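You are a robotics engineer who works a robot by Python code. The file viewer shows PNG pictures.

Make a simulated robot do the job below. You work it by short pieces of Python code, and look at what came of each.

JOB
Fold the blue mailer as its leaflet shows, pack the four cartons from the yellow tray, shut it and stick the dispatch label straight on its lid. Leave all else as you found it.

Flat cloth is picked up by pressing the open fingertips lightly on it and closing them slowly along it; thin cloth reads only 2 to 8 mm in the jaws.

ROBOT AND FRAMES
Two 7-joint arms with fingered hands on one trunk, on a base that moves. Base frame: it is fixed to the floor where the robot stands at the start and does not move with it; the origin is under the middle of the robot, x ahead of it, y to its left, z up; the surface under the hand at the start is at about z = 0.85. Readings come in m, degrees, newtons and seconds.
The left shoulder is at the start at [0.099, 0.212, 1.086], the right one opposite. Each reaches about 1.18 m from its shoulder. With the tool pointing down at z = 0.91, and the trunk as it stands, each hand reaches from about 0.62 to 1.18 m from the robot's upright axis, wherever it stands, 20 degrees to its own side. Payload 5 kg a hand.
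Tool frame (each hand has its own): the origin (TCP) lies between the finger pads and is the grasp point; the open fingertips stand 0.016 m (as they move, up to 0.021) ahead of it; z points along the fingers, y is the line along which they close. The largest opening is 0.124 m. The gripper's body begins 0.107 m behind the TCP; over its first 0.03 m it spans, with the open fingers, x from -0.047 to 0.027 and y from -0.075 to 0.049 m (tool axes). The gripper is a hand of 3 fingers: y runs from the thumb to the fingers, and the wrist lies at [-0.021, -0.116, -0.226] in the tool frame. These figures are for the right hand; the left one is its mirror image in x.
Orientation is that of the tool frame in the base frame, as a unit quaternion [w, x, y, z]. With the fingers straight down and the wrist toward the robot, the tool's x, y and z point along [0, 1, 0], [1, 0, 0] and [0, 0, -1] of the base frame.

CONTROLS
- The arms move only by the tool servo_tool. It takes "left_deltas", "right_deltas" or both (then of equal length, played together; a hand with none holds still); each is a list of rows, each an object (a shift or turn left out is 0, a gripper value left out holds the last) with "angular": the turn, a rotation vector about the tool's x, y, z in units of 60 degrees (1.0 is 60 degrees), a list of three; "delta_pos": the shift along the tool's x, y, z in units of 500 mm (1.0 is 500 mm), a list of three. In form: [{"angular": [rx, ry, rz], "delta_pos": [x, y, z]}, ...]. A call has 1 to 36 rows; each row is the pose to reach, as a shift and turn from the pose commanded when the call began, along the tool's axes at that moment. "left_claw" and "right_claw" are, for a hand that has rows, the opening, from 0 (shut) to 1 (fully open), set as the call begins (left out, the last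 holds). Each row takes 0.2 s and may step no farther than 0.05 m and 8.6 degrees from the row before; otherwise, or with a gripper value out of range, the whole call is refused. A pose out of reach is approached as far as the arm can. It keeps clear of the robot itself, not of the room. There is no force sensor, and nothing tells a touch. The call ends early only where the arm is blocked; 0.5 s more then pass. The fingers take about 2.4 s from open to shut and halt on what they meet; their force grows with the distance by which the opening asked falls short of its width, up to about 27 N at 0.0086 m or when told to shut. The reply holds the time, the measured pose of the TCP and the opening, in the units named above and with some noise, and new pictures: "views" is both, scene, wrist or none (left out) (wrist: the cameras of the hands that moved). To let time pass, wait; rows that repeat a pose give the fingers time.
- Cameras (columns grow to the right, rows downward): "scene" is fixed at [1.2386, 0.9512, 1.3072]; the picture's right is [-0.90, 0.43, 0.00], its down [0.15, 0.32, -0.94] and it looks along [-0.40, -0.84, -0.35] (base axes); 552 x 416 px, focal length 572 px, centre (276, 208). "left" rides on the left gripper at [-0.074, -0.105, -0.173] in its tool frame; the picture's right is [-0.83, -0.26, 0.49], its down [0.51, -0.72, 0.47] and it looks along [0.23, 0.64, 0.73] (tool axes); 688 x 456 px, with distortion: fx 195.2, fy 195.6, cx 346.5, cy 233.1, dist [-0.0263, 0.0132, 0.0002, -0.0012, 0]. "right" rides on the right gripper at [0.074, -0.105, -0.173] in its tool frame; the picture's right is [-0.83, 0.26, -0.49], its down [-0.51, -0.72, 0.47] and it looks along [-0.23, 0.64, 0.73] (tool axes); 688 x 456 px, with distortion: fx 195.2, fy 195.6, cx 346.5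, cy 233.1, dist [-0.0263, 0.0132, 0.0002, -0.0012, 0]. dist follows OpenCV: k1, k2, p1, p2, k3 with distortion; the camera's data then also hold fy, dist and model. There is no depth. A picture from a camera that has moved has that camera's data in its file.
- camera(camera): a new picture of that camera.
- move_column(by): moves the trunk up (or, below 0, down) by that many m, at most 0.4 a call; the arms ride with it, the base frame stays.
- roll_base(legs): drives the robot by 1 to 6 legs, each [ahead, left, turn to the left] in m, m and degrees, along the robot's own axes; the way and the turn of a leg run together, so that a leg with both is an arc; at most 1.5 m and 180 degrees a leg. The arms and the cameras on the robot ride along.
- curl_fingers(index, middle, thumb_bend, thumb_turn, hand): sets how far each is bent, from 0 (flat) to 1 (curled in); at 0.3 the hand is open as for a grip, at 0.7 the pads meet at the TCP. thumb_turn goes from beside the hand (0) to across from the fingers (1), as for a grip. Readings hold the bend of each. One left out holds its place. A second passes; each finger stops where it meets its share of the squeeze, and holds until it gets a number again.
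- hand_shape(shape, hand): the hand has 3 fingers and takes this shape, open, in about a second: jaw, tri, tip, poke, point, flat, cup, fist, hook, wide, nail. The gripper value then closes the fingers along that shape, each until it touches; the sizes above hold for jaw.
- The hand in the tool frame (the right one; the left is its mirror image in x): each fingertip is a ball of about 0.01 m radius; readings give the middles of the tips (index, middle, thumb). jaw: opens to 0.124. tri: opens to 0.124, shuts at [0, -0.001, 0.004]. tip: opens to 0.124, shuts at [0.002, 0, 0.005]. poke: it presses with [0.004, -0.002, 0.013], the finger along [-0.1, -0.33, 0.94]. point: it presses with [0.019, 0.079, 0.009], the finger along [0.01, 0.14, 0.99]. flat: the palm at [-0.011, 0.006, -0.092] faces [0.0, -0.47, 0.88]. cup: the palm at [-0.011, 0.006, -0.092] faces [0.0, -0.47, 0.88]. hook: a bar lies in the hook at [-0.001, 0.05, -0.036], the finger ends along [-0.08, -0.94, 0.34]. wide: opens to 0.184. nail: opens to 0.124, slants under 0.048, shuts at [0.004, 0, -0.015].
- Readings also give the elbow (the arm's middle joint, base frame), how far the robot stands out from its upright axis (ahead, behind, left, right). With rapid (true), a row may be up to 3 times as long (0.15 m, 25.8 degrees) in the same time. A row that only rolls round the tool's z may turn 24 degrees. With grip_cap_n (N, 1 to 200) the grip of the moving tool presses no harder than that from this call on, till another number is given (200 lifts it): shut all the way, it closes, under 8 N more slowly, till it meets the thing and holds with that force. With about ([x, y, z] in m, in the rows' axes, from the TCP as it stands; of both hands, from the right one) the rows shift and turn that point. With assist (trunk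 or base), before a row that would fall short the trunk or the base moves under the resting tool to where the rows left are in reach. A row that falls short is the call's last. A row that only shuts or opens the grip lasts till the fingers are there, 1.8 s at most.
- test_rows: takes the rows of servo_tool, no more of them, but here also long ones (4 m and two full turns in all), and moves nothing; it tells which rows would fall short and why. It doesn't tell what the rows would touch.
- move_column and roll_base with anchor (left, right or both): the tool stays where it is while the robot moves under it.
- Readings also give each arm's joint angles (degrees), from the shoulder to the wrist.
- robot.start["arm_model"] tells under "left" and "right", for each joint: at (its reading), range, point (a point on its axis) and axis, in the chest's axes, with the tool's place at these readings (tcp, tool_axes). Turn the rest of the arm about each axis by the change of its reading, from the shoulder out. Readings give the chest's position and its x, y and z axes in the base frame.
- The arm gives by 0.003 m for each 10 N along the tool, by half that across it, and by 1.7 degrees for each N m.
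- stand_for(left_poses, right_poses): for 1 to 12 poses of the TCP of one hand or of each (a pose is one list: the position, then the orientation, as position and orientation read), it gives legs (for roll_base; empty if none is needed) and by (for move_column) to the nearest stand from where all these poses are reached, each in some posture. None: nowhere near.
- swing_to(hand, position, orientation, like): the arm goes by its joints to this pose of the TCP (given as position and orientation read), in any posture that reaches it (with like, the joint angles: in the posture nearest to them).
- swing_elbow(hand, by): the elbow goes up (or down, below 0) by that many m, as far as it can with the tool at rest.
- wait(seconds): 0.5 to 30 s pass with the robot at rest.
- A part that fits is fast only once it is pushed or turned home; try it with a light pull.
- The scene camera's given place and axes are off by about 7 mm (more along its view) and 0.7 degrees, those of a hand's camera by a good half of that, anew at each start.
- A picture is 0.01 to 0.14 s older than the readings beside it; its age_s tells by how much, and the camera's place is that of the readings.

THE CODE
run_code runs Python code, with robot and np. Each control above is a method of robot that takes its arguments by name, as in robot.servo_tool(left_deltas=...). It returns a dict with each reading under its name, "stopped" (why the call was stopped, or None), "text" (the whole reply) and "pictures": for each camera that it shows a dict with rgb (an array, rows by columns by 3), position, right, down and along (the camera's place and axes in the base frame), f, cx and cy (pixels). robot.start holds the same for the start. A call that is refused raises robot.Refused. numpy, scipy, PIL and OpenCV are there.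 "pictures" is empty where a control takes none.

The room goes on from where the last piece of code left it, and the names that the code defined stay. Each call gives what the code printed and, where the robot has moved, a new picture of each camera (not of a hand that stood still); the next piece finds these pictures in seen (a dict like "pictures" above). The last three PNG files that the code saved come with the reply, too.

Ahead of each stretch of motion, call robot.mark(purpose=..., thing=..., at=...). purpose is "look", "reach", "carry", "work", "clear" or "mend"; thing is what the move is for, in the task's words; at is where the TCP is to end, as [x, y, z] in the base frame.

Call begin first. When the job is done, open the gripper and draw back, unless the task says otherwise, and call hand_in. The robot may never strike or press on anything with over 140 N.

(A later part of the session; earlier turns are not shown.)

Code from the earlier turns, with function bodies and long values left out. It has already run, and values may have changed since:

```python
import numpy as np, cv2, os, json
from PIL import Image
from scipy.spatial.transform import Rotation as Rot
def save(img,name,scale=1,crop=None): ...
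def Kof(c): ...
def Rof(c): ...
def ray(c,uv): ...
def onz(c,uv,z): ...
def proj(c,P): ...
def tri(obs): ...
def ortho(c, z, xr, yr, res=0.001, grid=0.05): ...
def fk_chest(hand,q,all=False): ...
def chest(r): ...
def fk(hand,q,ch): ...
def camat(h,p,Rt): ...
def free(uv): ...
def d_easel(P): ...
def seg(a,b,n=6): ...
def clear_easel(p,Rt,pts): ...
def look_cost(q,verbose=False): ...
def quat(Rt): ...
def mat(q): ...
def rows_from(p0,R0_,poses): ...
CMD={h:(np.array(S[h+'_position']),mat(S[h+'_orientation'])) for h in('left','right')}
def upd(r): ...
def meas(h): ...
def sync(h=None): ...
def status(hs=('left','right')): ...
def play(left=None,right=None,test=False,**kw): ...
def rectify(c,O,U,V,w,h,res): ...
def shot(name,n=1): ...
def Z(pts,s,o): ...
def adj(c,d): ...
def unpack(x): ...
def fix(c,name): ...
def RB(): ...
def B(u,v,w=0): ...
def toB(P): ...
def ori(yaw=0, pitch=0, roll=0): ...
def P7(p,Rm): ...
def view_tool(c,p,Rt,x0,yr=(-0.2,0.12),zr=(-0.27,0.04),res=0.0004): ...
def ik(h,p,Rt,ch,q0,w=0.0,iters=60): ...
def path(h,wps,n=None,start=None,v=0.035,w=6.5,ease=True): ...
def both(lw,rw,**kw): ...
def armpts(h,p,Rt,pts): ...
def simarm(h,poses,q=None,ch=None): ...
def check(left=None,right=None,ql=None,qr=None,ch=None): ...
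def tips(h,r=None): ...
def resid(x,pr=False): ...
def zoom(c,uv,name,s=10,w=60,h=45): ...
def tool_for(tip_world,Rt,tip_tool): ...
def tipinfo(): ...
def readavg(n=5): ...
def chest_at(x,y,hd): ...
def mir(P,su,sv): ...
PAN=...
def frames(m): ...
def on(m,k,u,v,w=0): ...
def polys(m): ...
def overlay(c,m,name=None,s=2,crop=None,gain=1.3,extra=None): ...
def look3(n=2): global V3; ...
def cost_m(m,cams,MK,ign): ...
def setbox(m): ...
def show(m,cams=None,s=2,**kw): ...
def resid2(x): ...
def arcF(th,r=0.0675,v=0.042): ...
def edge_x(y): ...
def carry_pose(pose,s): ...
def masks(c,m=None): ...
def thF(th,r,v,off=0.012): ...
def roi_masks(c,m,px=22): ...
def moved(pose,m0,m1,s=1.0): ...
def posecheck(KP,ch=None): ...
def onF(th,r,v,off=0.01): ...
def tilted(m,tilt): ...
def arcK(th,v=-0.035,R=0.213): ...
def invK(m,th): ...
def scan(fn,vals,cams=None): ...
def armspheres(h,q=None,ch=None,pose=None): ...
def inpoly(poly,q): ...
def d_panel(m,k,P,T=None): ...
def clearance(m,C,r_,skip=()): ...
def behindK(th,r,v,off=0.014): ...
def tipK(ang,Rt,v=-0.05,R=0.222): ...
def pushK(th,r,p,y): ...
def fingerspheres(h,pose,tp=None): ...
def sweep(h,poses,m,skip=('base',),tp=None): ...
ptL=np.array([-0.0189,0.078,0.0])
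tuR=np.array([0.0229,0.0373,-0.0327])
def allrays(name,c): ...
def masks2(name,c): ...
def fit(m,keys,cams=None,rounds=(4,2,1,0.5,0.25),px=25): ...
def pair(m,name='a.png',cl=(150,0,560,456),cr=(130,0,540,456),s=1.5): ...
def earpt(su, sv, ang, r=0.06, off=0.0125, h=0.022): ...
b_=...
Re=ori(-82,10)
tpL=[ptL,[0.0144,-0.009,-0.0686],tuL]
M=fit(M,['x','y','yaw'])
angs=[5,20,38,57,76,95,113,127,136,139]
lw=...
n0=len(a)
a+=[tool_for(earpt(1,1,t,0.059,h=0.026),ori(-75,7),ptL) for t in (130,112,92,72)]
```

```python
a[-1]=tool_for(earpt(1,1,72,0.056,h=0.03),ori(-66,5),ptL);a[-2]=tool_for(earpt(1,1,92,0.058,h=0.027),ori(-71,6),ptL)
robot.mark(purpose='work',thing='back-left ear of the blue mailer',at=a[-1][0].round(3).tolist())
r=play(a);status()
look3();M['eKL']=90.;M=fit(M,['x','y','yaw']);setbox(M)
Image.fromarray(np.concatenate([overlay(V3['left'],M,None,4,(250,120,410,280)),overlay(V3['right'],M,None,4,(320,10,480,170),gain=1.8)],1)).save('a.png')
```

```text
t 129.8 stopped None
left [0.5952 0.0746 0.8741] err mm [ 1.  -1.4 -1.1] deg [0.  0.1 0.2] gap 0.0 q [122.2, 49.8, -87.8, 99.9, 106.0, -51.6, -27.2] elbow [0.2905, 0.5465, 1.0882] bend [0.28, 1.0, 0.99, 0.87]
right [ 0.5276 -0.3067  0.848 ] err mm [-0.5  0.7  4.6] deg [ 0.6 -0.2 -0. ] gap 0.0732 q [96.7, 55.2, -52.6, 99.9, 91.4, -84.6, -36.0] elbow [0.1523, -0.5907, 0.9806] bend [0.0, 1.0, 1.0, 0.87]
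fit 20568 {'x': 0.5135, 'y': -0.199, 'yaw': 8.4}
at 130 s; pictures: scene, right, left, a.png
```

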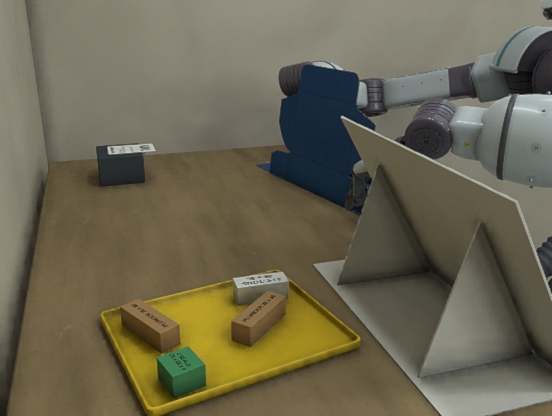

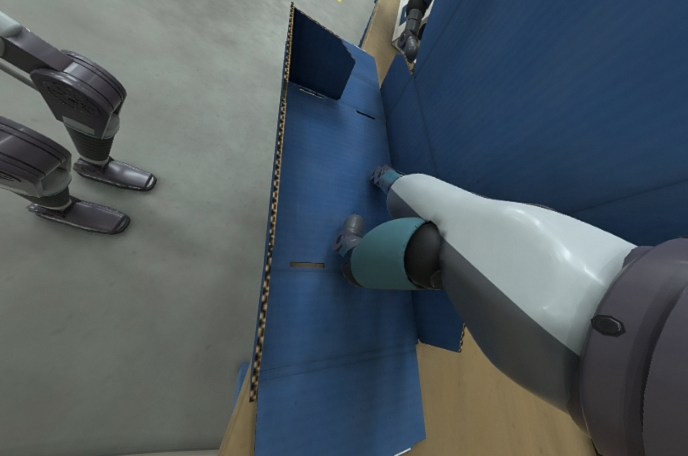

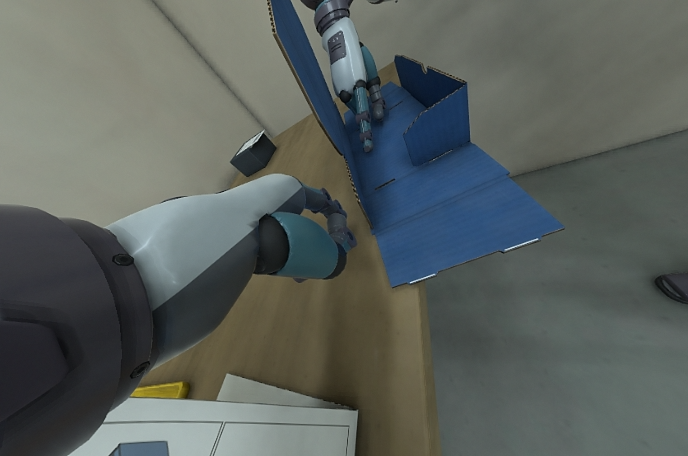

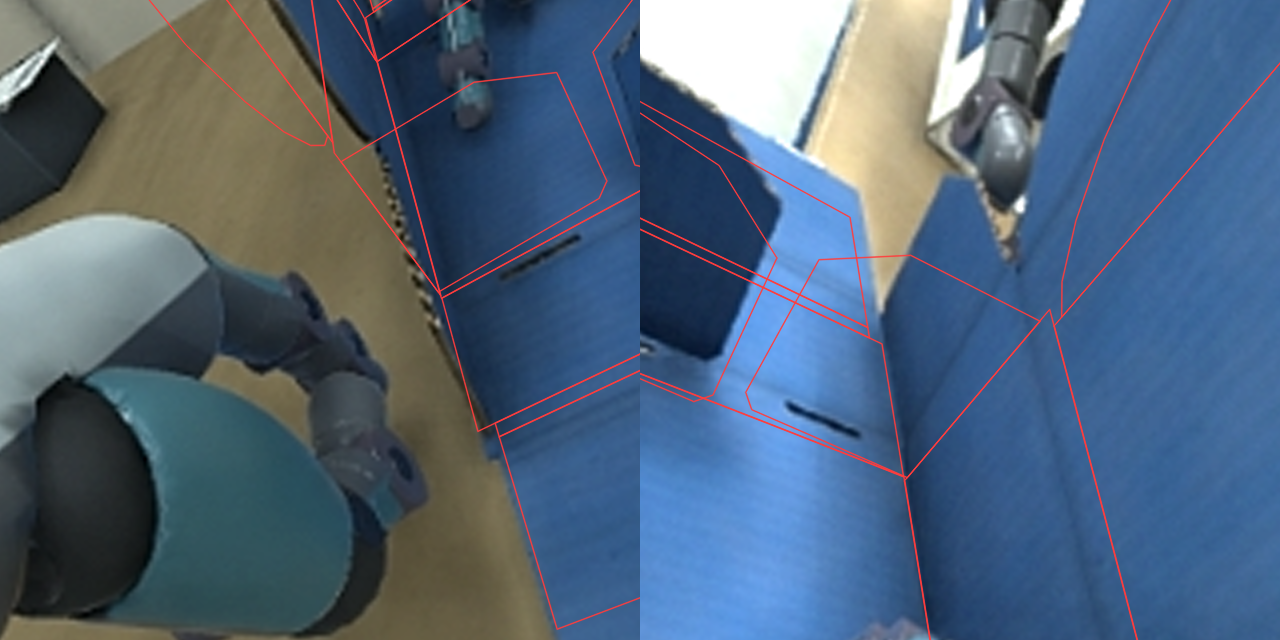

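```python
M['eKL']=0.
pin=tips('right')[0]
def about(m,P,dy):
    m=dict(m);Rz=Rot.from_euler('z',dy,degrees=True).as_matrix()[:2,:2];c=Rz@(np.array([m['x'],m['y']])-P[:2])+P[:2];m['x'],m['y']=c;m['yaw']+=dy;return m
M0=dict(M,x=0.5435,y=-0.144,yaw=-8.8)
MK={k:masks2(k,c) for k,c in V3.items()}
best=min((cost_m(dict(about(M0,pin,d),x=about(M0,pin,d)['x']+dx),V3,MK,None),d,dx) for d in range(10,34,2) for dx in(-0.02,-0.01,0));print(best)
m=about(M0,pin,best[1]);m['x']+=best[2]
M=fit(m,['x','y','yaw','K','lid','eKL'],px=40);setbox(M);pair(M,cl=(200,0,610,400),cr=(170,0,580,400));tipinfo()
```

```text
(np.float32(49381.75), 16, -0.02)
fit 11095 {'x': 0.5125, 'y': -0.1876, 'yaw': 8.0, 'K': 97.0, 'lid': 3.0, 'eKL': 6.5}
left tool [[-0.0195, 0.078, -0.0004], [0.0141, -0.0088, -0.0692], [-0.0227, 0.0369, -0.0332]] box [[109.1, 168.6, 29.3], [130.5, 264.6, 90.3], [100.3, 211.6, 58.4]]
right tool [[0.0186, 0.1246, -0.0392], [-0.0144, -0.0089, -0.0686], [0.0229, 0.0373, -0.0327]] box [[40.2, 4.3, 9.8], [13.4, -122.2, 65.0], [-2.8, -71.3, 20.7]]
at 130 s; pictures: a.png
```

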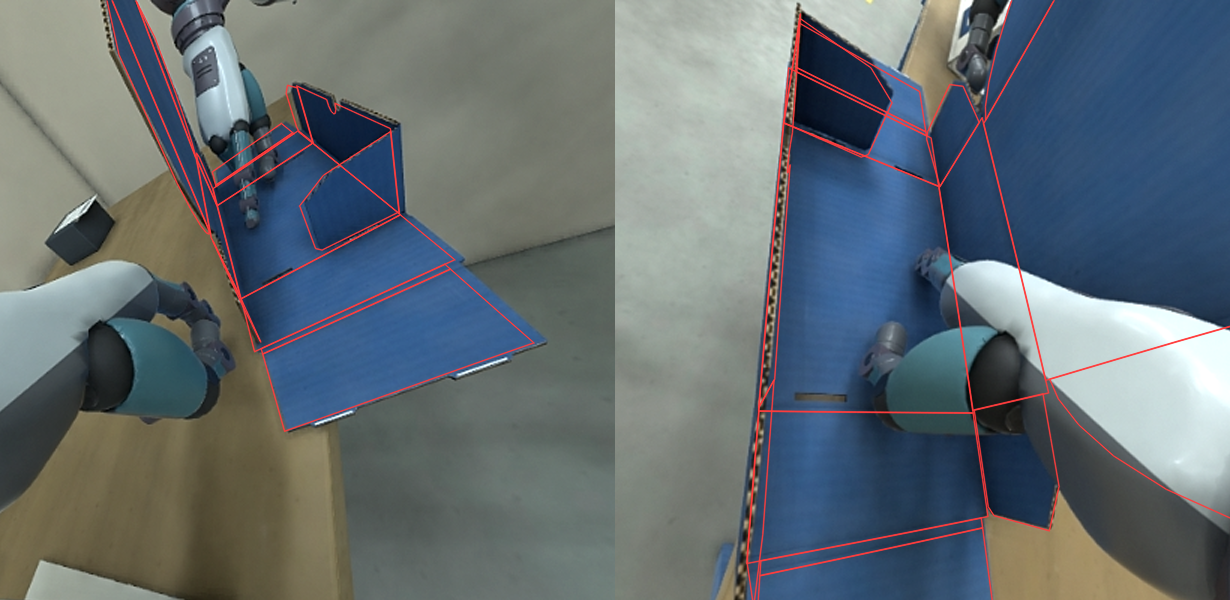

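```python
M['x']=0.511;setbox(M)
ptR=np.array([0.0189,0.078,0.0]);tpR=[ptR,[-0.0144,-0.009,-0.0686],tuR]
r0=tool_for(B(0.02,0.0,0.035),ori(56,-4),ptR)
l0=(CMD['left'][0]+np.array([0.0,0.012,0.075]),ori(-60,0))
robot.mark(purpose='mend',thing='blue mailer (push it back onto the table)',at=r0[0].round(3).tolist())
a,b_=both([l0],[(CMD['right'][0]+[0,0,0.03],CMD['right'][1]),r0],v=0.025);check(a,b_)
r=play(a,b_)
r=robot.hand_shape(shape='point',hand='right');upd(r);status();tipinfo()
r1=tool_for(B(0.05,0.045,0.025),ori(42,0),ptR)
r2=(r1[0]+np.array([0.068,0.004,0]),ori(36,0))
b_=path('right',[r1,r2],v=0.018);check(None,b_)
print(toB(tips('left')[0]))
```

```text
left n 4 err 0.0 margin 38 easel 0.037 @ 0 wall 0.856 table 0.112 q end [111.  47. -62. 106.  81. -72.   7.] elbow [0.29 0.53 1.04]
right n 4 err 0.0 margin 31 easel 0.363 @ 3 wall 0.128 table 0.079 q end [101.  59. -56. 107.  95. -76. -24.] elbow [ 0.14 -0.61  1.01]
arm-arm 0.205 @ 3
t 132.0 stopped None
left [0.5948 0.0872 0.9485] err mm [ 0.6 -0.8 -1.7] deg [ 0.1 -0.2  0.2] gap 0.0 q [133.4, 50.6, -92.6, 106.0, 90.5, -55.5, 8.9] elbow [0.2771, 0.5494, 1.1553] bend [0.28, 1.0, 0.99, 0.87]
right [ 0.5126 -0.2629  0.8945] err mm [-1.1  0.1  2.1] deg [-0.3  0.2  0.2] gap 0.0 q [96.4, 56.7, -49.5, 106.4, 92.9, -79.4, -24.3] elbow [0.1418, -0.5965, 0.9884] bend [0.28, 1.0, 1.0, 0.87]
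left tool [[-0.0195, 0.078, -0.0004], [0.0141, -0.0088, -0.0692], [-0.0227, 0.0369, -0.0332]] box [[143.6, 183.2, 96.9], [128.7, 275.1, 165.7], [120.0, 217.1, 129.7]]
right tool [[0.0189, 0.0778, -0.0005], [-0.0144, -0.0089, -0.0686], [0.0229, 0.0373, -0.0327]] box [[18.6, 0.2, 37.1], [1.1, -85.9, 111.6], [-5.8, -29.1, 72.3]]
right n 8 err 0.0 margin 31 easel 0.312 @ 6 wall 0.136 table 0.066 q end [100.  51. -57. 104.  78. -69.  -1.] elbow [ 0.18 -0.57  0.99]
arm-arm 0.148 @ 6
[0.14357062 0.18319625 0.09692831]
at 132 s; pictures: scene, right, left
```

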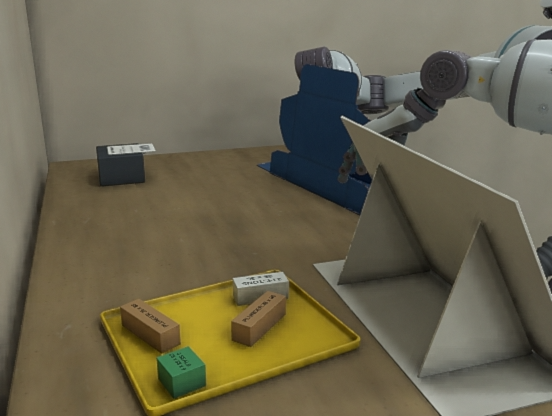

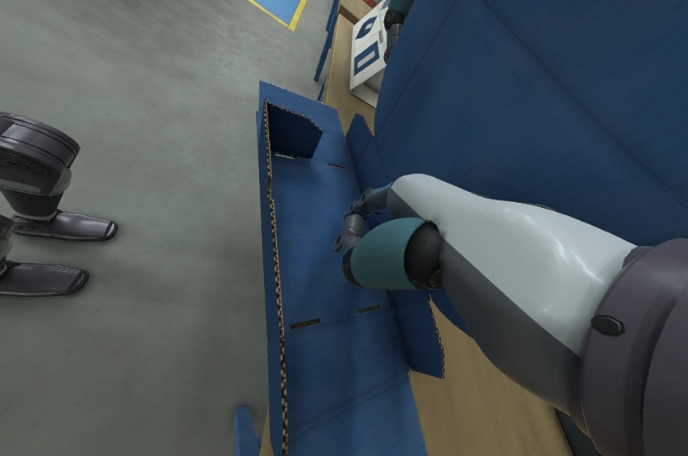

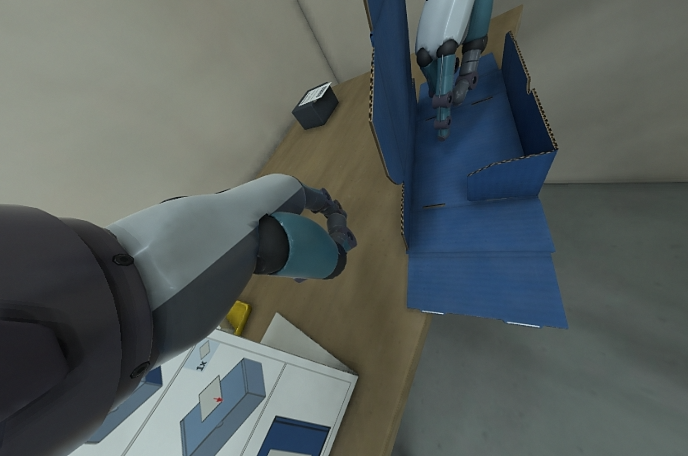

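```python
import inspect
status()
print(M)
```

```text
t 132.0 stopped None
left [0.5948 0.0872 0.9485] err mm [ 0.6 -0.8 -1.7] deg [ 0.1 -0.2  0.2] gap 0.0 q [133.4, 50.6, -92.6, 106.0, 90.5, -55.5, 8.9] elbow [0.2771, 0.5494, 1.1553] bend [0.28, 1.0, 0.99, 0.87]
right [ 0.5126 -0.2629  0.8945] err mm [-1.1  0.1  2.1] deg [-0.3  0.2  0.2] gap 0.0 q [96.4, 56.7, -49.5, 106.4, 92.9, -79.4, -24.3] elbow [0.1418, -0.5965, 0.9884] bend [0.28, 1.0, 1.0, 0.87]
{'F': 90.0, 'K': 97.0, 'lid': 3.0, 'T': 0.0, 'eFL': 93.0, 'eKL': 6.5, 'WL': 0.0, 'SL': 0.0, 'IL': 0.0, 'eFR': 0.0, 'eKR': 0.0, 'WR': 2.0, 'SR': 0.0, 'IR': 0.0, 'x': 0.511, 'y': np.float64(-0.18756555194994468), 'z': 0.852, 'yaw': 7.999999999999999, 'pitch': 0.0, 'roll': 0.0}
at 132 s; pictures: none, as the robot has not moved
```

```python
look3(2)
pair(M,'a.png')
overlay(V3['scene'],M,'b.png',2)
print(PAN)
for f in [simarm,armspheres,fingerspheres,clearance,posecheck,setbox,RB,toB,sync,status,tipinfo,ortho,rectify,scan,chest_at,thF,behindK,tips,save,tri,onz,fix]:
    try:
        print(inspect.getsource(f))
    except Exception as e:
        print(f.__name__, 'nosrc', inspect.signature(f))
```

```text
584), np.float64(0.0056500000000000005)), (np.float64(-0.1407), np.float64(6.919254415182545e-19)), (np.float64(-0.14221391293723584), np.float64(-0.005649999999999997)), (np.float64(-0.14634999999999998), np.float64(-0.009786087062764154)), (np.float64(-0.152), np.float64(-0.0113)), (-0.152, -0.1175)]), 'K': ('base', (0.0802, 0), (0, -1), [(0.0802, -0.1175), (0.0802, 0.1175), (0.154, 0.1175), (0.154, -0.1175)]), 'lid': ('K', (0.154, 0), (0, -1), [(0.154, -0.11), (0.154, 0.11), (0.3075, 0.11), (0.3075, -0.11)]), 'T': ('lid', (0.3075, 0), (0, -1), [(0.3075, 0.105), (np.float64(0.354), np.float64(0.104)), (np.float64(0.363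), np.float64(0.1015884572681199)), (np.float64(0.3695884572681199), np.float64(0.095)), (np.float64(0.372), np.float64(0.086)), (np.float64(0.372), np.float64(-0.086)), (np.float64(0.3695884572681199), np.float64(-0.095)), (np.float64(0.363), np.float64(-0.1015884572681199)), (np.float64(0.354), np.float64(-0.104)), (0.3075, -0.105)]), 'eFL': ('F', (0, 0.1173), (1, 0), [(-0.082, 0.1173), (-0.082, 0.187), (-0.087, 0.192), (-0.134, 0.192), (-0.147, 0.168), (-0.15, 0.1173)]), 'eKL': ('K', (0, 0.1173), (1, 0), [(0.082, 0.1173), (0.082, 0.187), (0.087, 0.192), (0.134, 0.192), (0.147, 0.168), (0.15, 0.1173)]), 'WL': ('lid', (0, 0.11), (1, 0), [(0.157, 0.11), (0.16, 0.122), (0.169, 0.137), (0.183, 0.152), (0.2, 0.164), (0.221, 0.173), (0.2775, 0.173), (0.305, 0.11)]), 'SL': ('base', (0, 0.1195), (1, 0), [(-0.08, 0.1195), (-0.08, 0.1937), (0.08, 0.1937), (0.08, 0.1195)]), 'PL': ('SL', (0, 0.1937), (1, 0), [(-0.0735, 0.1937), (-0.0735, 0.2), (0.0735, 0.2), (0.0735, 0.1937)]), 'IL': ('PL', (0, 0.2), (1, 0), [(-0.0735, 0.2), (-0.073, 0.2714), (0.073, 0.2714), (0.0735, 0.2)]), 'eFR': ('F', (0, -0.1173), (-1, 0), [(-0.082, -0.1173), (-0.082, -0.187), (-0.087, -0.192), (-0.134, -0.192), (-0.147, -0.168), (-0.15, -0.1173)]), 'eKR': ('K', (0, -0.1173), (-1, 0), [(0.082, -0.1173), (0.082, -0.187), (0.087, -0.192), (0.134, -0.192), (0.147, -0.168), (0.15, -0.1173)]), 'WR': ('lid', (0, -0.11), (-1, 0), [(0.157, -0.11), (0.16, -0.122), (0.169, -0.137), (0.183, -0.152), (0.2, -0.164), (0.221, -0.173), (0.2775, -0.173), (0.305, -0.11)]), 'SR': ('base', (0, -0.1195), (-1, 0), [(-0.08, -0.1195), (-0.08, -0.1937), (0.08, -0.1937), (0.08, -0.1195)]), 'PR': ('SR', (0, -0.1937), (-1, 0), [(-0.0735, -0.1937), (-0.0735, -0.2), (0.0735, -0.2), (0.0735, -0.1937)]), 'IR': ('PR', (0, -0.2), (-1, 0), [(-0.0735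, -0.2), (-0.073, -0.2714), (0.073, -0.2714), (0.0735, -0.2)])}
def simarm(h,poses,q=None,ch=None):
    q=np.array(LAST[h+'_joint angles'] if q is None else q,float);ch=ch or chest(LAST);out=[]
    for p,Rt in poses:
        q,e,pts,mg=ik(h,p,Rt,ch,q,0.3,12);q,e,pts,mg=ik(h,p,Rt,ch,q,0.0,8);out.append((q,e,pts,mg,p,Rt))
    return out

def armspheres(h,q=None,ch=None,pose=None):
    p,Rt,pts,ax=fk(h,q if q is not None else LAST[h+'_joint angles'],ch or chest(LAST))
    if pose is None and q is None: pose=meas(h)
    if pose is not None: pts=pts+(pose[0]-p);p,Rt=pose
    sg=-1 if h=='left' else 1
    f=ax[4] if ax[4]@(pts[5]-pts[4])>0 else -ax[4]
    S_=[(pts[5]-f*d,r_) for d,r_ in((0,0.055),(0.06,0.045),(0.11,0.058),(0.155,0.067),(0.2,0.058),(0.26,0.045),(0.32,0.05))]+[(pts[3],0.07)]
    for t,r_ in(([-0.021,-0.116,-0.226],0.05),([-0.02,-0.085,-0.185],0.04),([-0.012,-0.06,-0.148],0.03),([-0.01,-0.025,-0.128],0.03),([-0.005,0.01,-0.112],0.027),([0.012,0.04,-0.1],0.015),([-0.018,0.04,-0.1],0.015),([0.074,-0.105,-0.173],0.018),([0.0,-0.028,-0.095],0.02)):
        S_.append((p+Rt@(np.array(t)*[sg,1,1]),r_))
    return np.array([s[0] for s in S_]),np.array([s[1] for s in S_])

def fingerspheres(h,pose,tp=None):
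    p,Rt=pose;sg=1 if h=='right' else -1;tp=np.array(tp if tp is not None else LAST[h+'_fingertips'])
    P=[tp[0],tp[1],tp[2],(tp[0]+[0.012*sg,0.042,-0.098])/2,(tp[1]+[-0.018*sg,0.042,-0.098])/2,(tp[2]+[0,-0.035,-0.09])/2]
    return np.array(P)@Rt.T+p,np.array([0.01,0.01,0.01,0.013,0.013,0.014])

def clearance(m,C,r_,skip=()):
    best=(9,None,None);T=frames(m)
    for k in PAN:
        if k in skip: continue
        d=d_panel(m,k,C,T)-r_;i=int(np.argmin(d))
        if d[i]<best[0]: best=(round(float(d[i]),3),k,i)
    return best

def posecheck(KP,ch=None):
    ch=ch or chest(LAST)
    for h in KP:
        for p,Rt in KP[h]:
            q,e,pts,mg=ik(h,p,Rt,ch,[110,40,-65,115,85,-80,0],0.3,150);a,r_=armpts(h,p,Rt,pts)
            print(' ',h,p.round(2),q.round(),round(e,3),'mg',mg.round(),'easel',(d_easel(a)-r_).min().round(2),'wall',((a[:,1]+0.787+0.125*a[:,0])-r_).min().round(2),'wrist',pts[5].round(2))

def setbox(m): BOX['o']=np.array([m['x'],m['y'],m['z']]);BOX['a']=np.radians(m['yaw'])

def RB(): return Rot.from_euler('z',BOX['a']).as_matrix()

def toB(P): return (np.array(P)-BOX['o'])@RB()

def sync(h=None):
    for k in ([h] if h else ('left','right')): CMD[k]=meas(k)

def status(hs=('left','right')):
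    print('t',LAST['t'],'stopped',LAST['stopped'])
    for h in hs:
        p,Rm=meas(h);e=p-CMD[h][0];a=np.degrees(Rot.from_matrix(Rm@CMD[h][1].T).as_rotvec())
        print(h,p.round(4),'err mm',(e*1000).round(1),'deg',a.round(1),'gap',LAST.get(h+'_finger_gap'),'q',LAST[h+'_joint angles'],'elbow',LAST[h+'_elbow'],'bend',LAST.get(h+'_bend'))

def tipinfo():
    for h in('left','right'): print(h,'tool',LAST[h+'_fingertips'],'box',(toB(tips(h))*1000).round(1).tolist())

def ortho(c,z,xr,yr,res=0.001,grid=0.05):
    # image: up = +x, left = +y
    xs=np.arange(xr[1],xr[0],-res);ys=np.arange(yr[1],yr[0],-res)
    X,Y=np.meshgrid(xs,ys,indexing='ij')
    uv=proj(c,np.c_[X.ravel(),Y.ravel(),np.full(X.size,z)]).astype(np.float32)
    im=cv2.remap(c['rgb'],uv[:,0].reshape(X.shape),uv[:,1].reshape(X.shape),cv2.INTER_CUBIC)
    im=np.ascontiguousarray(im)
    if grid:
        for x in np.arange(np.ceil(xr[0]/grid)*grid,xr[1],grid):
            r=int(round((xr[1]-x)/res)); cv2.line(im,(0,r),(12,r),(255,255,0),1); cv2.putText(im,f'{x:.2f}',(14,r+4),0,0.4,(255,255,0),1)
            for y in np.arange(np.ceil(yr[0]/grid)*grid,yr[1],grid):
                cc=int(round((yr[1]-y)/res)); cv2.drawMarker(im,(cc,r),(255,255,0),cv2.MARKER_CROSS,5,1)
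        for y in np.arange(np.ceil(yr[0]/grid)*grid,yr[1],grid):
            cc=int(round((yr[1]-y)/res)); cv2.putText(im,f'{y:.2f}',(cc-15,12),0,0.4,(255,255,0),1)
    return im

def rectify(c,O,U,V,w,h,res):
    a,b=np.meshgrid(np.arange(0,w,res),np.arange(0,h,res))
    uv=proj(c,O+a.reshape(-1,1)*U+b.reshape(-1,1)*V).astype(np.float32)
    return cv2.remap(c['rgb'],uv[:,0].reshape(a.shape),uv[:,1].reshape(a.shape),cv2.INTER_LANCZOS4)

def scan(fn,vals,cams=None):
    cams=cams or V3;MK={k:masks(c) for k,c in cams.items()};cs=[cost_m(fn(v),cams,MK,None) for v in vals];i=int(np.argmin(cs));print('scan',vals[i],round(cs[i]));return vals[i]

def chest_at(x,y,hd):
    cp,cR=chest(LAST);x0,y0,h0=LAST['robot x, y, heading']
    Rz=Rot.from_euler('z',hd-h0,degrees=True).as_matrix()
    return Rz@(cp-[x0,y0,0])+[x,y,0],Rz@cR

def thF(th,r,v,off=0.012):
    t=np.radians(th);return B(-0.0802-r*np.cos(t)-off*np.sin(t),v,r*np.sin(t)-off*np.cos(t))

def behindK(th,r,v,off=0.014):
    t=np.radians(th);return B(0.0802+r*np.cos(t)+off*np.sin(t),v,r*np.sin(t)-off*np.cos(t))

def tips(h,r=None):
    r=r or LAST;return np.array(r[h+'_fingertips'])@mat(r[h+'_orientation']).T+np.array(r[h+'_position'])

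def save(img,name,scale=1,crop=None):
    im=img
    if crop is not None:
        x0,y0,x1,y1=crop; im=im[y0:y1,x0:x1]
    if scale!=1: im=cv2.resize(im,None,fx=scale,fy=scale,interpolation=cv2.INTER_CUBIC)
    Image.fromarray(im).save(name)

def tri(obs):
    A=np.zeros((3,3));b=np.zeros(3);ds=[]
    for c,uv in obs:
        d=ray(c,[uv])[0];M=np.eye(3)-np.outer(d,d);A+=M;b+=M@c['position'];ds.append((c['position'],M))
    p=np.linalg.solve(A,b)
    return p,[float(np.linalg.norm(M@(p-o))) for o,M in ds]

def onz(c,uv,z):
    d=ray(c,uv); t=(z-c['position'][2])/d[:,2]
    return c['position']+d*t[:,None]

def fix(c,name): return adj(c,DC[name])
at 132 s; pictures: a.png, b.png
```

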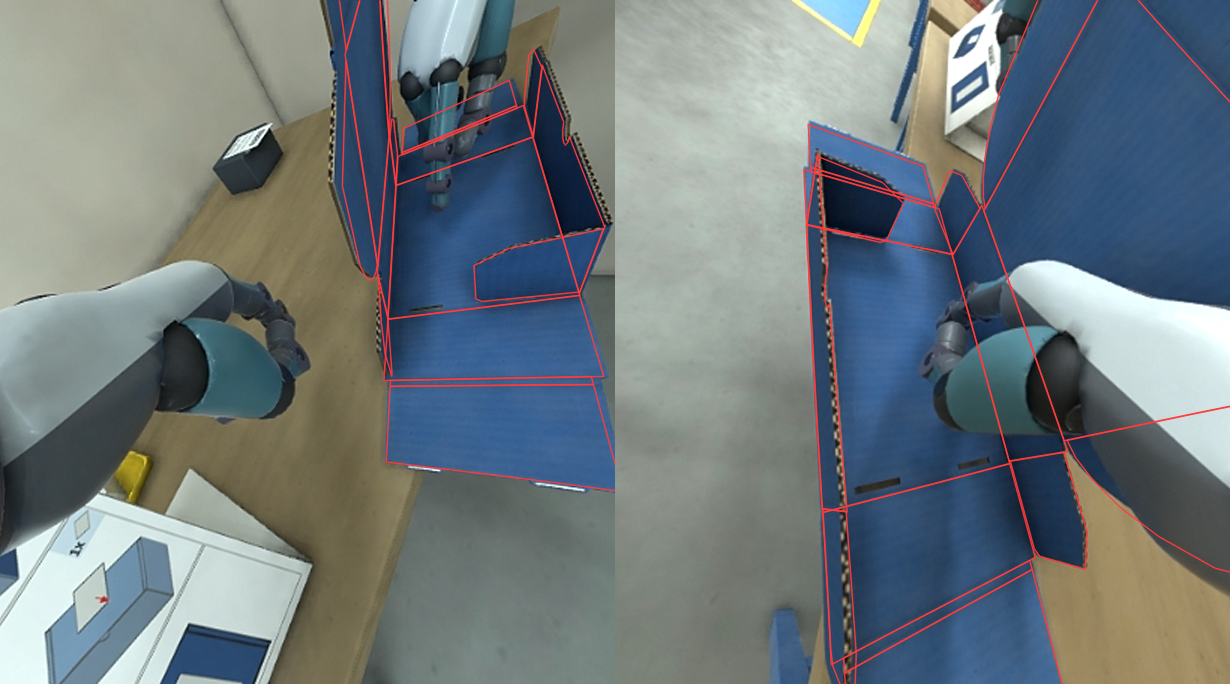

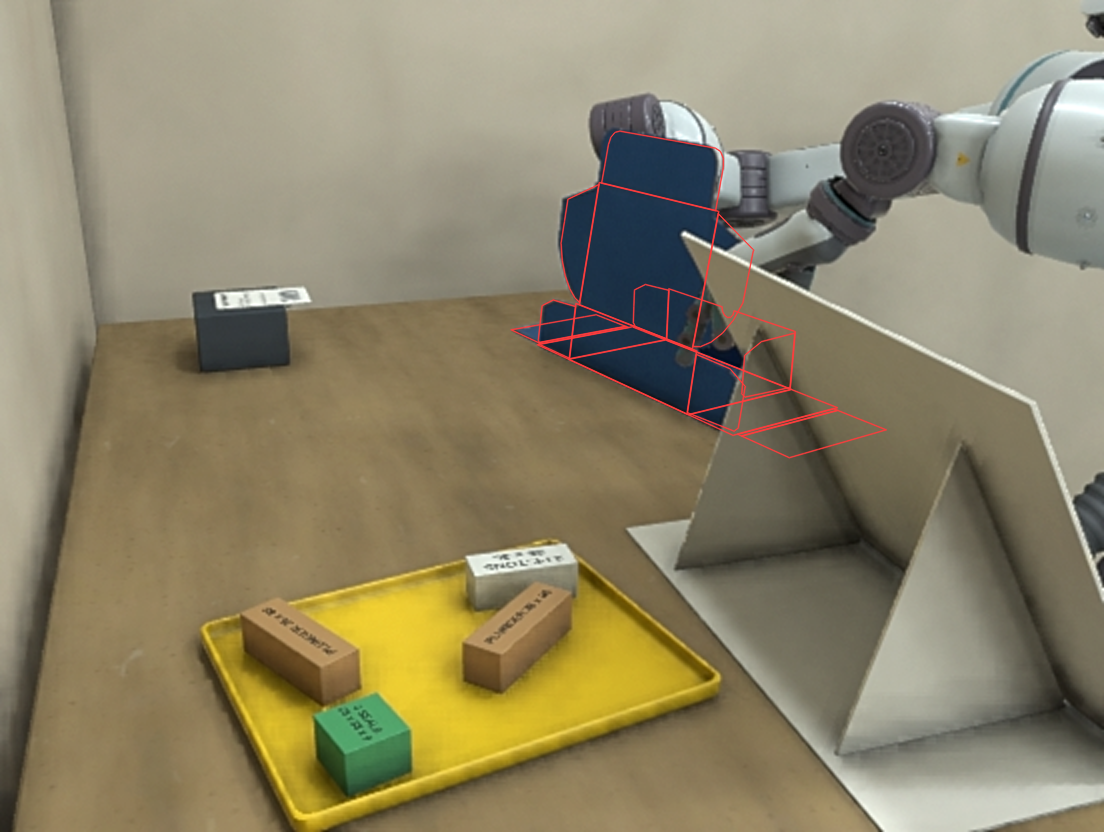

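```python
setbox(M)
for p,Rt in b_:
    print(toB(p+Rt@ptR).round(3), p.round(3))
check(right=b_);sweep('right',b_,M,tp=tpR)
print(tpR,tpL)
play(right=b_,test=True);
```

```text
[0.026 0.013 0.032] [ 0.514 -0.248  0.888]
[0.033 0.028 0.028] [ 0.515 -0.231  0.883]
[0.043 0.042 0.025] [ 0.516 -0.214  0.879]
[0.052 0.045 0.025] [ 0.52  -0.207  0.877]
[0.067 0.044 0.025] [ 0.533 -0.206  0.877]
[0.088 0.041 0.025] [ 0.553 -0.204  0.877]
[0.108 0.037 0.025] [ 0.571 -0.204  0.877]
[0.125 0.034 0.025] [ 0.587 -0.204  0.877]
right n 8 err 0.0 margin 31 easel 0.312 @ 6 wall 0.136 table 0.066 q end [100.  51. -57. 104.  78. -69.  -1.] elbow [ 0.18 -0.57  0.99]
arm-arm 0.148 @ 6
right [(0.009, 'lid', 14), (0.006, 'lid', 14), (0.003, 'lid', 14), (-0.001, 'lid', 14), (-0.015, 'lid', 14), (-0.017, 'lid', 12), (-0.021, 'lid', 12), (-0.03, 'lid', 11)]
[array([0.0189, 0.078 , 0.    ]), [-0.0144, -0.009, -0.0686], array([ 0.0229,  0.0373, -0.0327])] [array([-0.0189,  0.078 ,  0.    ]), [0.0144, -0.009, -0.0686], array([-0.0229,  0.0373, -0.0327])]
every row is in reach
right fingertips at the last pose, as now bent (base frame): [[0.629, -0.137, 0.878], [0.59, -0.221, 0.947], [0.597, -0.163, 0.911]]
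at 132 s; pictures: scene
```

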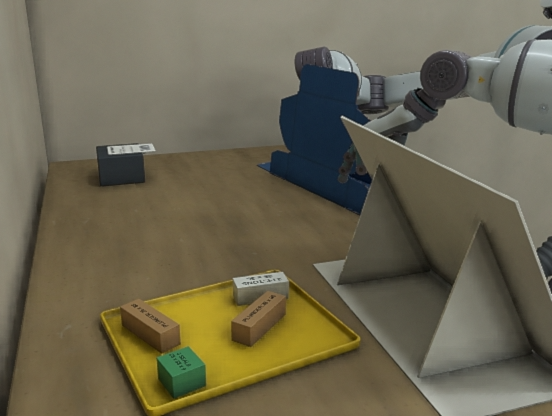

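```python
def pushsim(m,tipsW,c=0.11,com=(0.025,0.0),wall=+1,uw=0.0802-0.0135):
    m=dict(m);out=[]
    P=np.array(tipsW)[:,:2]
    for a,b2 in zip(np.r_[P[:1],P[:-1]],P):
        for s in np.linspace(0,1,30)[1:]:
            p=a+(b2-a)*s;t=np.radians(m['yaw']);Rz=np.array([[np.cos(t),-np.sin(t)],[np.sin(t),np.cos(t)]])
            q=(p-[m['x'],m['y']])@Rz;pen=wall*q[0]-uw
            if pen>0:
                r=q-com;k=pen/(1+r[1]**2/c**2)*wall;dth=-k*r[1]/c**2
                d=Rz@(np.array([k,0])+dth*np.array([com[1],-com[0]]));m['x']+=d[0];m['y']+=d[1];m['yaw']+=np.degrees(dth)
        out.append(dict(m))
    return out
Rr=ori(46,10)
r1=tool_for(B(0.045,0.07,0.024),Rr,ptR)
r2=(r1[0]+np.array([0.085,0.003,0]),ori(38,10))
r2=tool_for(B(0.045,0.07,0.024)+np.array([0.085,0.003,0]),ori(36,10),ptR)
b_=path('right',[r1,r2],v=0.025)
for c in(0.09,0.11,0.14):
    ms=pushsim(M,[p+Rt@ptR for p,Rt in b_],c);print(c,{k:round(float(ms[-1][k]),3) for k in('x','y','yaw')})
ms=pushsim(M,[p+Rt@ptR for p,Rt in b_],0.11)
sweep('right',b_,ms,tp=tpR)
a_=[moved(CMD['left'],M,m_) for m_ in ms]
sweep('left',[CMD['left']]*len(ms),ms,tp=tpL)
check(a_,b_);
print(CMD['left'][1]@[0,0,1],toB(CMD['left'][0]))
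```

```text
0.09 {'x': 0.548, 'y': -0.18, 'yaw': -11.886}
0.11 {'x': 0.554, 'y': -0.18, 'yaw': -7.334}
0.14 {'x': 0.561, 'y': -0.18, 'yaw': -2.549}
right [(0.011, 'lid', 14), (0.012, 'lid', 14), (0.013, 'lid', 14), (0.012, 'lid', 14), (-0.003, 'lid', 14), (-0.008, 'lid', 14), (-0.013, 'lid', 14)]
left [(0.063, 'WL', 19), (0.063, 'WL', 19), (0.063, 'WL', 19), (0.063, 'WL', 19), (0.055, 'WL', 19), (0.032, 'WL', 20), (0.037, 'WL', 20)]
left n 7 err 0.0 margin 38 easel -0.001 @ 6 wall 0.854 table 0.107 q end [112.  34. -59.  79.  89. -76. -23.] elbow [0.35 0.44 1.03]
right n 7 err 0.0 margin 29 easel 0.291 @ 5 wall 0.131 table 0.029 q end [ 92.  51. -52. 108.  74. -59.  -0.] elbow [ 0.16 -0.57  0.95]
arm-arm 0.127 @ 6
[-4.35586909e-18 -3.33452543e-18 -1.00000000e+00] [0.12075914 0.26129849 0.09820185]
at 132 s; pictures: none, as the robot has not moved
```

```python
r1=tool_for(B(0.045,0.07,0.024),ori(32,8),ptR)
r2=tool_for(B(0.045,0.07,0.024)+np.array([0.083,0.003,0]),ori(14,10),ptR)
b_=path('right',[r1,r2],v=0.025)
ms=pushsim(M,[p+Rt@ptR for p,Rt in b_],0.11);print(ms[-1]['x'],ms[-1]['yaw'])
sweep('right',b_,ms,tp=tpR)
sweep('left',[CMD['left']]*len(ms),ms,tp=tpL)
check(None,b_);
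```

```text
0.5528590848067887 -6.9860131675773145
right [(0.016, 'lid', 14), (0.02, 'lid', 14), (0.023, 'lid', 14), (0.025, 'lid', 14), (0.016, 'K', 17), (0.001, 'K', 17), (0.001, 'K', 17), (0.0, 'K', 17)]
left [(0.063, 'WL', 19), (0.063, 'WL', 19), (0.063, 'WL', 19), (0.063, 'WL', 19), (0.063, 'WL', 19), (0.054, 'WL', 19), (0.032, 'WL', 20), (0.036, 'WL', 20)]
right n 8 err 0.0 margin 21 easel 0.293 @ 6 wall 0.124 table 0.032 q end [ 93.  52. -56. 119.  50. -66.  36.] elbow [ 0.16 -0.57  0.95]
arm-arm 0.129 @ 7
at 132 s; pictures: none, as the robot has not moved
```

```python
robot.mark(purpose='mend',thing='blue mailer',at=b_[-1][0].tolist())
play(right=b_);status()
look3(2)
M=dict(ms[-1]);M=fit(M,['x','y','yaw','K','lid','eFL','eKL']);setbox(M)
pair(M,'a.png');overlay(V3['scene'],M,'b.png',2)
```

```text
t 134.1 stopped None
left [0.595  0.0871 0.9483] err mm [ 0.8 -0.9 -1.9] deg [ 0.1 -0.2  0.2] gap 0.0 q [133.4, 50.6, -92.6, 106.0, 90.5, -55.5, 8.9] elbow [0.2771, 0.5494, 1.1553] bend [0.28, 1.0, 0.99, 0.87]
right [ 0.5633 -0.1557  0.8638] err mm [-1.4 -0.4  1.3] deg [0.1 0.  0.3] gap 0.0 q [89.0, 49.6, -50.8, 119.2, 49.1, -69.4, 33.6] elbow [0.1651, -0.5606, 0.9283] bend [0.28, 1.0, 1.0, 0.87]
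fit 3982 {'x': 0.5581, 'y': -0.1772, 'yaw': -5.0, 'K': 97.0, 'lid': -5.0, 'eFL': 93.0, 'eKL': 1.5}
at 134 s; pictures: scene, right, a.png, b.png
```

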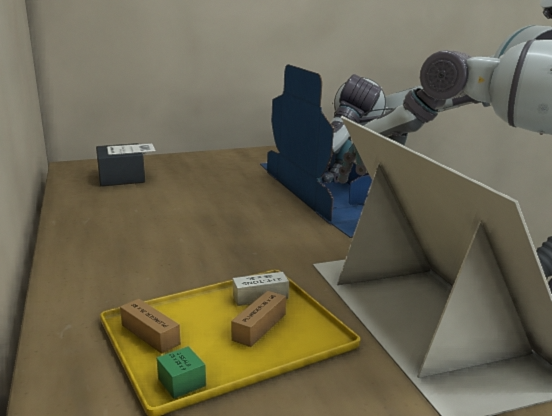

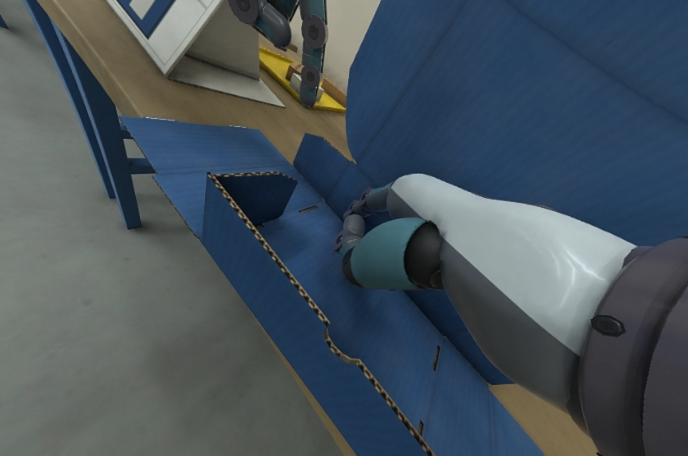

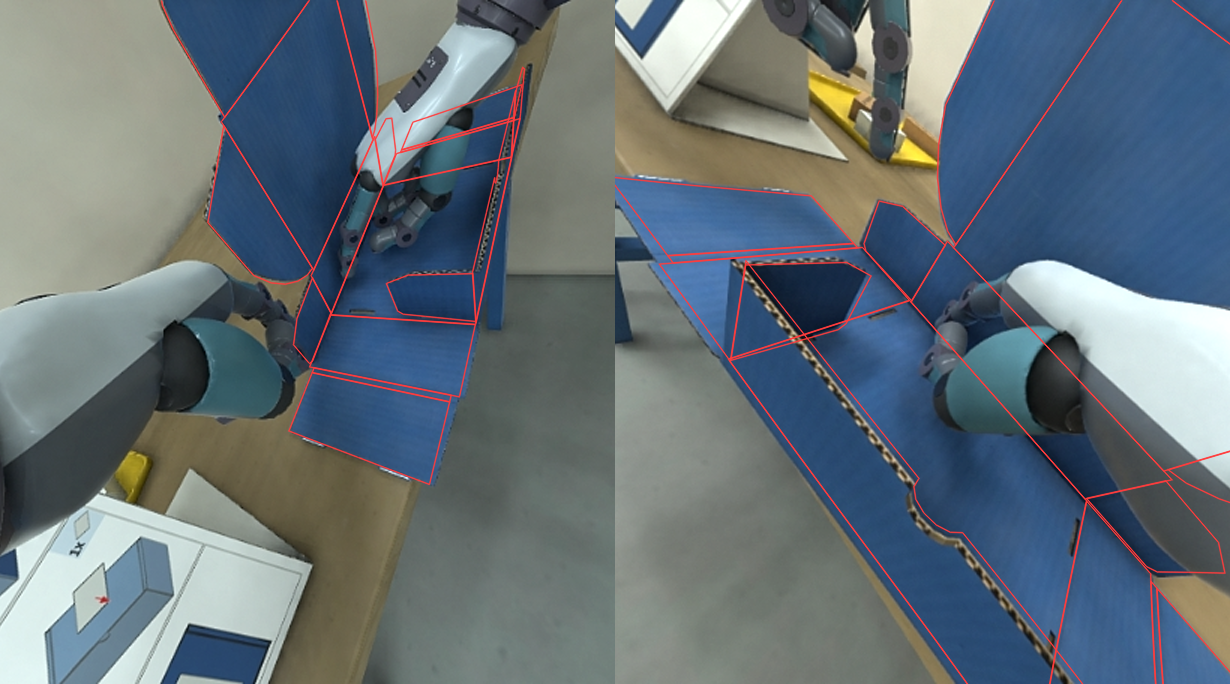

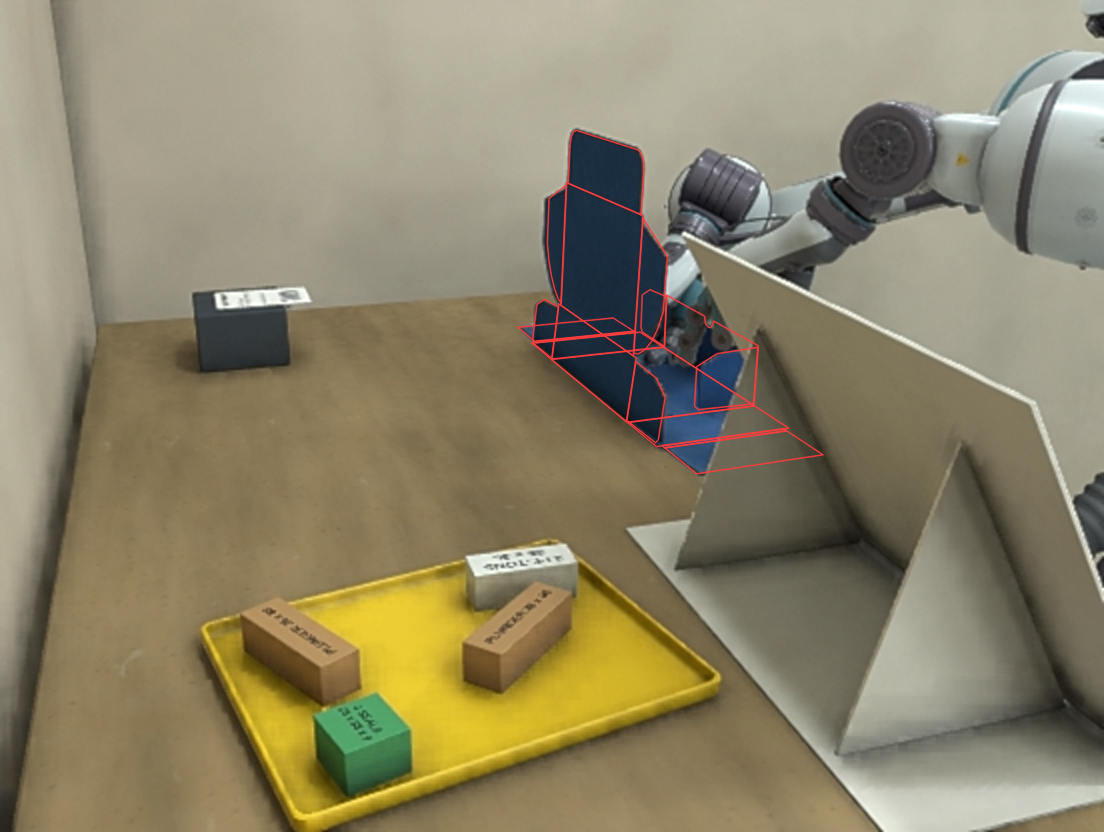

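```python
tipinfo()
Rp=ori(62,0)
pinUp=tool_for(B(0.022,0.022,0.024),Rp,ptR);pinDn=tool_for(B(0.022,0.022,0.002),Rp,ptR)
rw=[tool_for(B(0.04,0.05,0.028),ori(42,5),ptR),pinUp,pinDn]
lw=[tool_for(B(0.105,0.185,0.07),ori(-48,0),ptL),tool_for(earpt(1,1,-6,h=0.036),ori(-52,0),ptL)]
a_,b_=both(lw,rw,v=0.025)
check(a_,b_);sweep('right',b_,M,tp=tpR);sweep('left',a_,M,tp=tpL)
print([toB(p+Rt@ptL).round(3).tolist() for p,Rt in a_])
angs=[8,22,37,52,67,82,97,112,125,135,141,141]
yw=np.interp(angs,[0,60,141],[-52,-62,-75])
e_=[tool_for(earpt(1,1,a,h=0.036),ori(y,0),ptL) for a,y in zip(angs,yw)]
sweep('left',e_,[dict(M,eKL=a) for a in angs],skip=('base','eKL'),tp=tpL)
sweep('left',e_,[dict(M,eKL=a) for a in angs],tp=tpL)
check(e_,[pinDn]);
```

```text
left tool [[-0.0195, 0.078, -0.0004], [0.0141, -0.0088, -0.0692], [-0.0227, 0.0369, -0.0332]] box [[52.9, 196.3, 96.7], [17.8, 282.5, 165.5], [22.3, 224.0, 129.5]]
right tool [[0.0189, 0.0762, 0.0004], [-0.0144, -0.0089, -0.0686], [0.0229, 0.0373, -0.0327]] box [[61.4, 73.1, 24.7], [-8.5, -0.5, 77.8], [20.4, 56.4, 50.5]]
left n 8 err 0.0 margin 40 easel 0.035 @ 7 wall 0.856 table 0.071 q end [105.  41. -61.  96.  79. -70.  -4.] elbow [0.32 0.49 0.99]
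right n 8 err 0.0 margin 26 easel 0.298 @ 0 wall 0.145 table 0.024 q end [ 96.  55. -55. 104.  88. -69. -19.] elbow [ 0.15 -0.59  0.98]
arm-arm 0.133 @ 0
right [(0.009, 'K', 17), (0.017, 'K', 17), (0.025, 'K', 17), (0.022, 'lid', 14), (0.019, 'lid', 14), (0.017, 'lid', 14), (0.018, 'lid', 14), (0.018, 'lid', 14)]
left [(0.028, 'WL', 20), (0.023, 'WL', 20), (0.023, 'WL', 20), (0.025, 'eKL', 17), (0.023, 'eKL', 17), (0.019, 'eKL', 17), (0.015, 'eKL', 17), (0.01, 'eKL', 19)]
[[0.064, 0.196, 0.097], [0.077, 0.194, 0.093], [0.091, 0.191, 0.087], [0.102, 0.188, 0.079], [0.105, 0.184, 0.068], [0.103, 0.181, 0.057], [0.101, 0.178, 0.046], [0.099, 0.176, 0.036]]
left [(0.025, 'WL', 13), (0.026, 'SL', 17), (0.026, 'SL', 17), (0.026, 'SL', 17), (0.023, 'WL', 14), (0.017, 'WL', 14), (0.015, 'WL', 14), (0.012, 'WL', 14), (0.006, 'WL', 14), (0.0, 'WL', 14), (-0.005, 'WL', 14), (-0.005, 'WL', 14)]
left [(0.004, 'eKL', 17), (0.004, 'eKL', 17), (0.004, 'eKL', 17), (0.003, 'eKL', 17), (0.002, 'eKL', 17), (0.001, 'eKL', 17), (-0.0, 'eKL', 17), (-0.002, 'eKL', 17), (-0.003, 'eKL', 17), (-0.003, 'eKL', 17), (-0.005, 'WL', 14), (-0.005, 'WL', 14)]
left n 12 err 0.0 margin 42 easel 0.038 @ 0 wall 0.749 table 0.067 q end [107.  33. -62.  93.  89. -73. -22.] elbow [0.35 0.44 0.99]
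right n 12 err 0.0 margin 40 easel 0.333 @ 0 wall 0.151 table 0.053 q end [ 96.  55. -55. 104.  88. -69. -19.] elbow [ 0.15 -0.59  0.98]
arm-arm 0.045 @ 10
at 134 s; pictures: none, as the robot has not moved
```

```python
for ye,rl in((-62,0),(-55,0),(-65,-6),(-65,6)):
    yw=np.interp(angs,[0,60,141],[-52,-58,ye]);rr=np.interp(angs,[0,60,141],[0,0,rl])
    e_=[tool_for(earpt(1,1,a,h=0.036),ori(y,0,r_),ptL) for a,y,r_ in zip(angs,yw,rr)]
    print(ye,rl)
    sweep('left',e_[6:],[dict(M,eKL=a) for a in angs[6:]],skip=('base','eKL'),tp=tpL)
    check(e_,[pinDn]);
```

```text
-62 0
left [(0.015, 'eFL', 17), (0.016, 'eFL', 17), (0.009, 'eFL', 19), (0.009, 'eFL', 19), (0.007, 'WL', 14), (0.007, 'WL', 14)]
left n 12 err 0.0 margin 39 easel 0.039 @ 0 wall 0.753 table 0.067 q end [106.  36. -63. 101.  80. -70.  -4.] elbow [0.34 0.46 0.99]
right n 12 err 0.0 margin 40 easel 0.333 @ 0 wall 0.151 table 0.053 q end [ 96.  55. -55. 104.  88. -69. -19.] elbow [ 0.15 -0.59  0.98]
arm-arm 0.048 @ 10
-55 0
left [(0.015, 'eFL', 17), (0.015, 'eFL', 19), (0.007, 'eFL', 19), (0.007, 'eFL', 19), (0.009, 'eFL', 19), (0.009, 'eFL', 19)]
left n 12 err 0.0 margin 37 easel 0.039 @ 0 wall 0.755 table 0.069 q end [106.  37. -64. 105.  74. -70.   7.] elbow [0.33 0.46 0.99]
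right n 12 err 0.0 margin 40 easel 0.333 @ 0 wall 0.151 table 0.053 q end [ 96.  55. -55. 104.  88. -69. -19.] elbow [ 0.15 -0.59  0.98]
arm-arm 0.05 @ 10
-65 -6
left [(0.015, 'eFL', 17), (0.013, 'WL', 14), (0.007, 'WL', 14), (-0.0, 'WL', 14), (-0.005, 'WL', 14), (-0.005, 'WL', 14)]
left n 12 err 0.0 margin 40 easel 0.039 @ 0 wall 0.754 table 0.063 q end [106.  34. -62.  96.  87. -72.  -9.] elbow [0.34 0.45 0.98]
right n 12 err 0.0 margin 40 easel 0.333 @ 0 wall 0.151 table 0.053 q end [ 96.  55. -55. 104.  88. -69. -19.] elbow [ 0.15 -0.59  0.98]
arm-arm 0.048 @ 10
-65 6
left [(0.015, 'eFL', 17), (0.016, 'eFL', 17), (0.009, 'eFL', 19), (0.008, 'eFL', 19), (0.01, 'eFL', 19), (0.01, 'eFL', 19)]
left n 12 err 0.0 margin 38 easel 0.039 @ 0 wall 0.749 table 0.07 q end [107.  36. -64. 103.  76. -70.  -7.] elbow [0.34 0.46 0.99]
right n 12 err 0.0 margin 40 easel 0.333 @ 0 wall 0.151 table 0.053 q end [ 96.  55. -55. 104.  88. -69. -19.] elbow [ 0.15 -0.59  0.98]
arm-arm 0.047 @ 10
at 134 s; pictures: none, as the robot has not moved
```

```python
robot.mark(purpose='reach',thing='blue mailer',at=a_[-1][0].tolist())
play(a_,b_);status();tipinfo()
```

```text
t 136.2 stopped None
left [0.6447 0.0638 0.8868] err mm [-0.6 -1.1 -1.2] deg [-0.1  0.2 -0. ] gap 0.0 q [126.8, 44.5, -92.1, 95.6, 93.0, -52.2, -2.9] elbow [0.316, 0.5085, 1.1198] bend [0.28, 1.0, 0.99, 0.87]
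right [ 0.5551 -0.2334  0.8583] err mm [-0.2 -0.4  4.3] deg [ 0.7 -0.3  0.1] gap 0.0 q [92.9, 53.4, -50.2, 103.9, 86.8, -70.8, -19.3] elbow [0.155, -0.5807, 0.9652] bend [0.27, 1.0, 1.0, 0.87]
left tool [[-0.0195, 0.078, -0.0004], [0.0141, -0.0088, -0.0692], [-0.0227, 0.0369, -0.0332]] box [[97.9, 174.2, 35.2], [71.3, 263.4, 104.0], [70.3, 204.6, 68.0]]
right tool [[0.0185, 0.0779, -0.0006], [-0.0144, -0.0089, -0.0686], [0.0229, 0.0373, -0.0327]] box [[22.0, 21.3, 8.0], [10.1, -71.7, 74.7], [-1.1, -13.0, 39.6]]
at 136 s; pictures: scene, right, left
```

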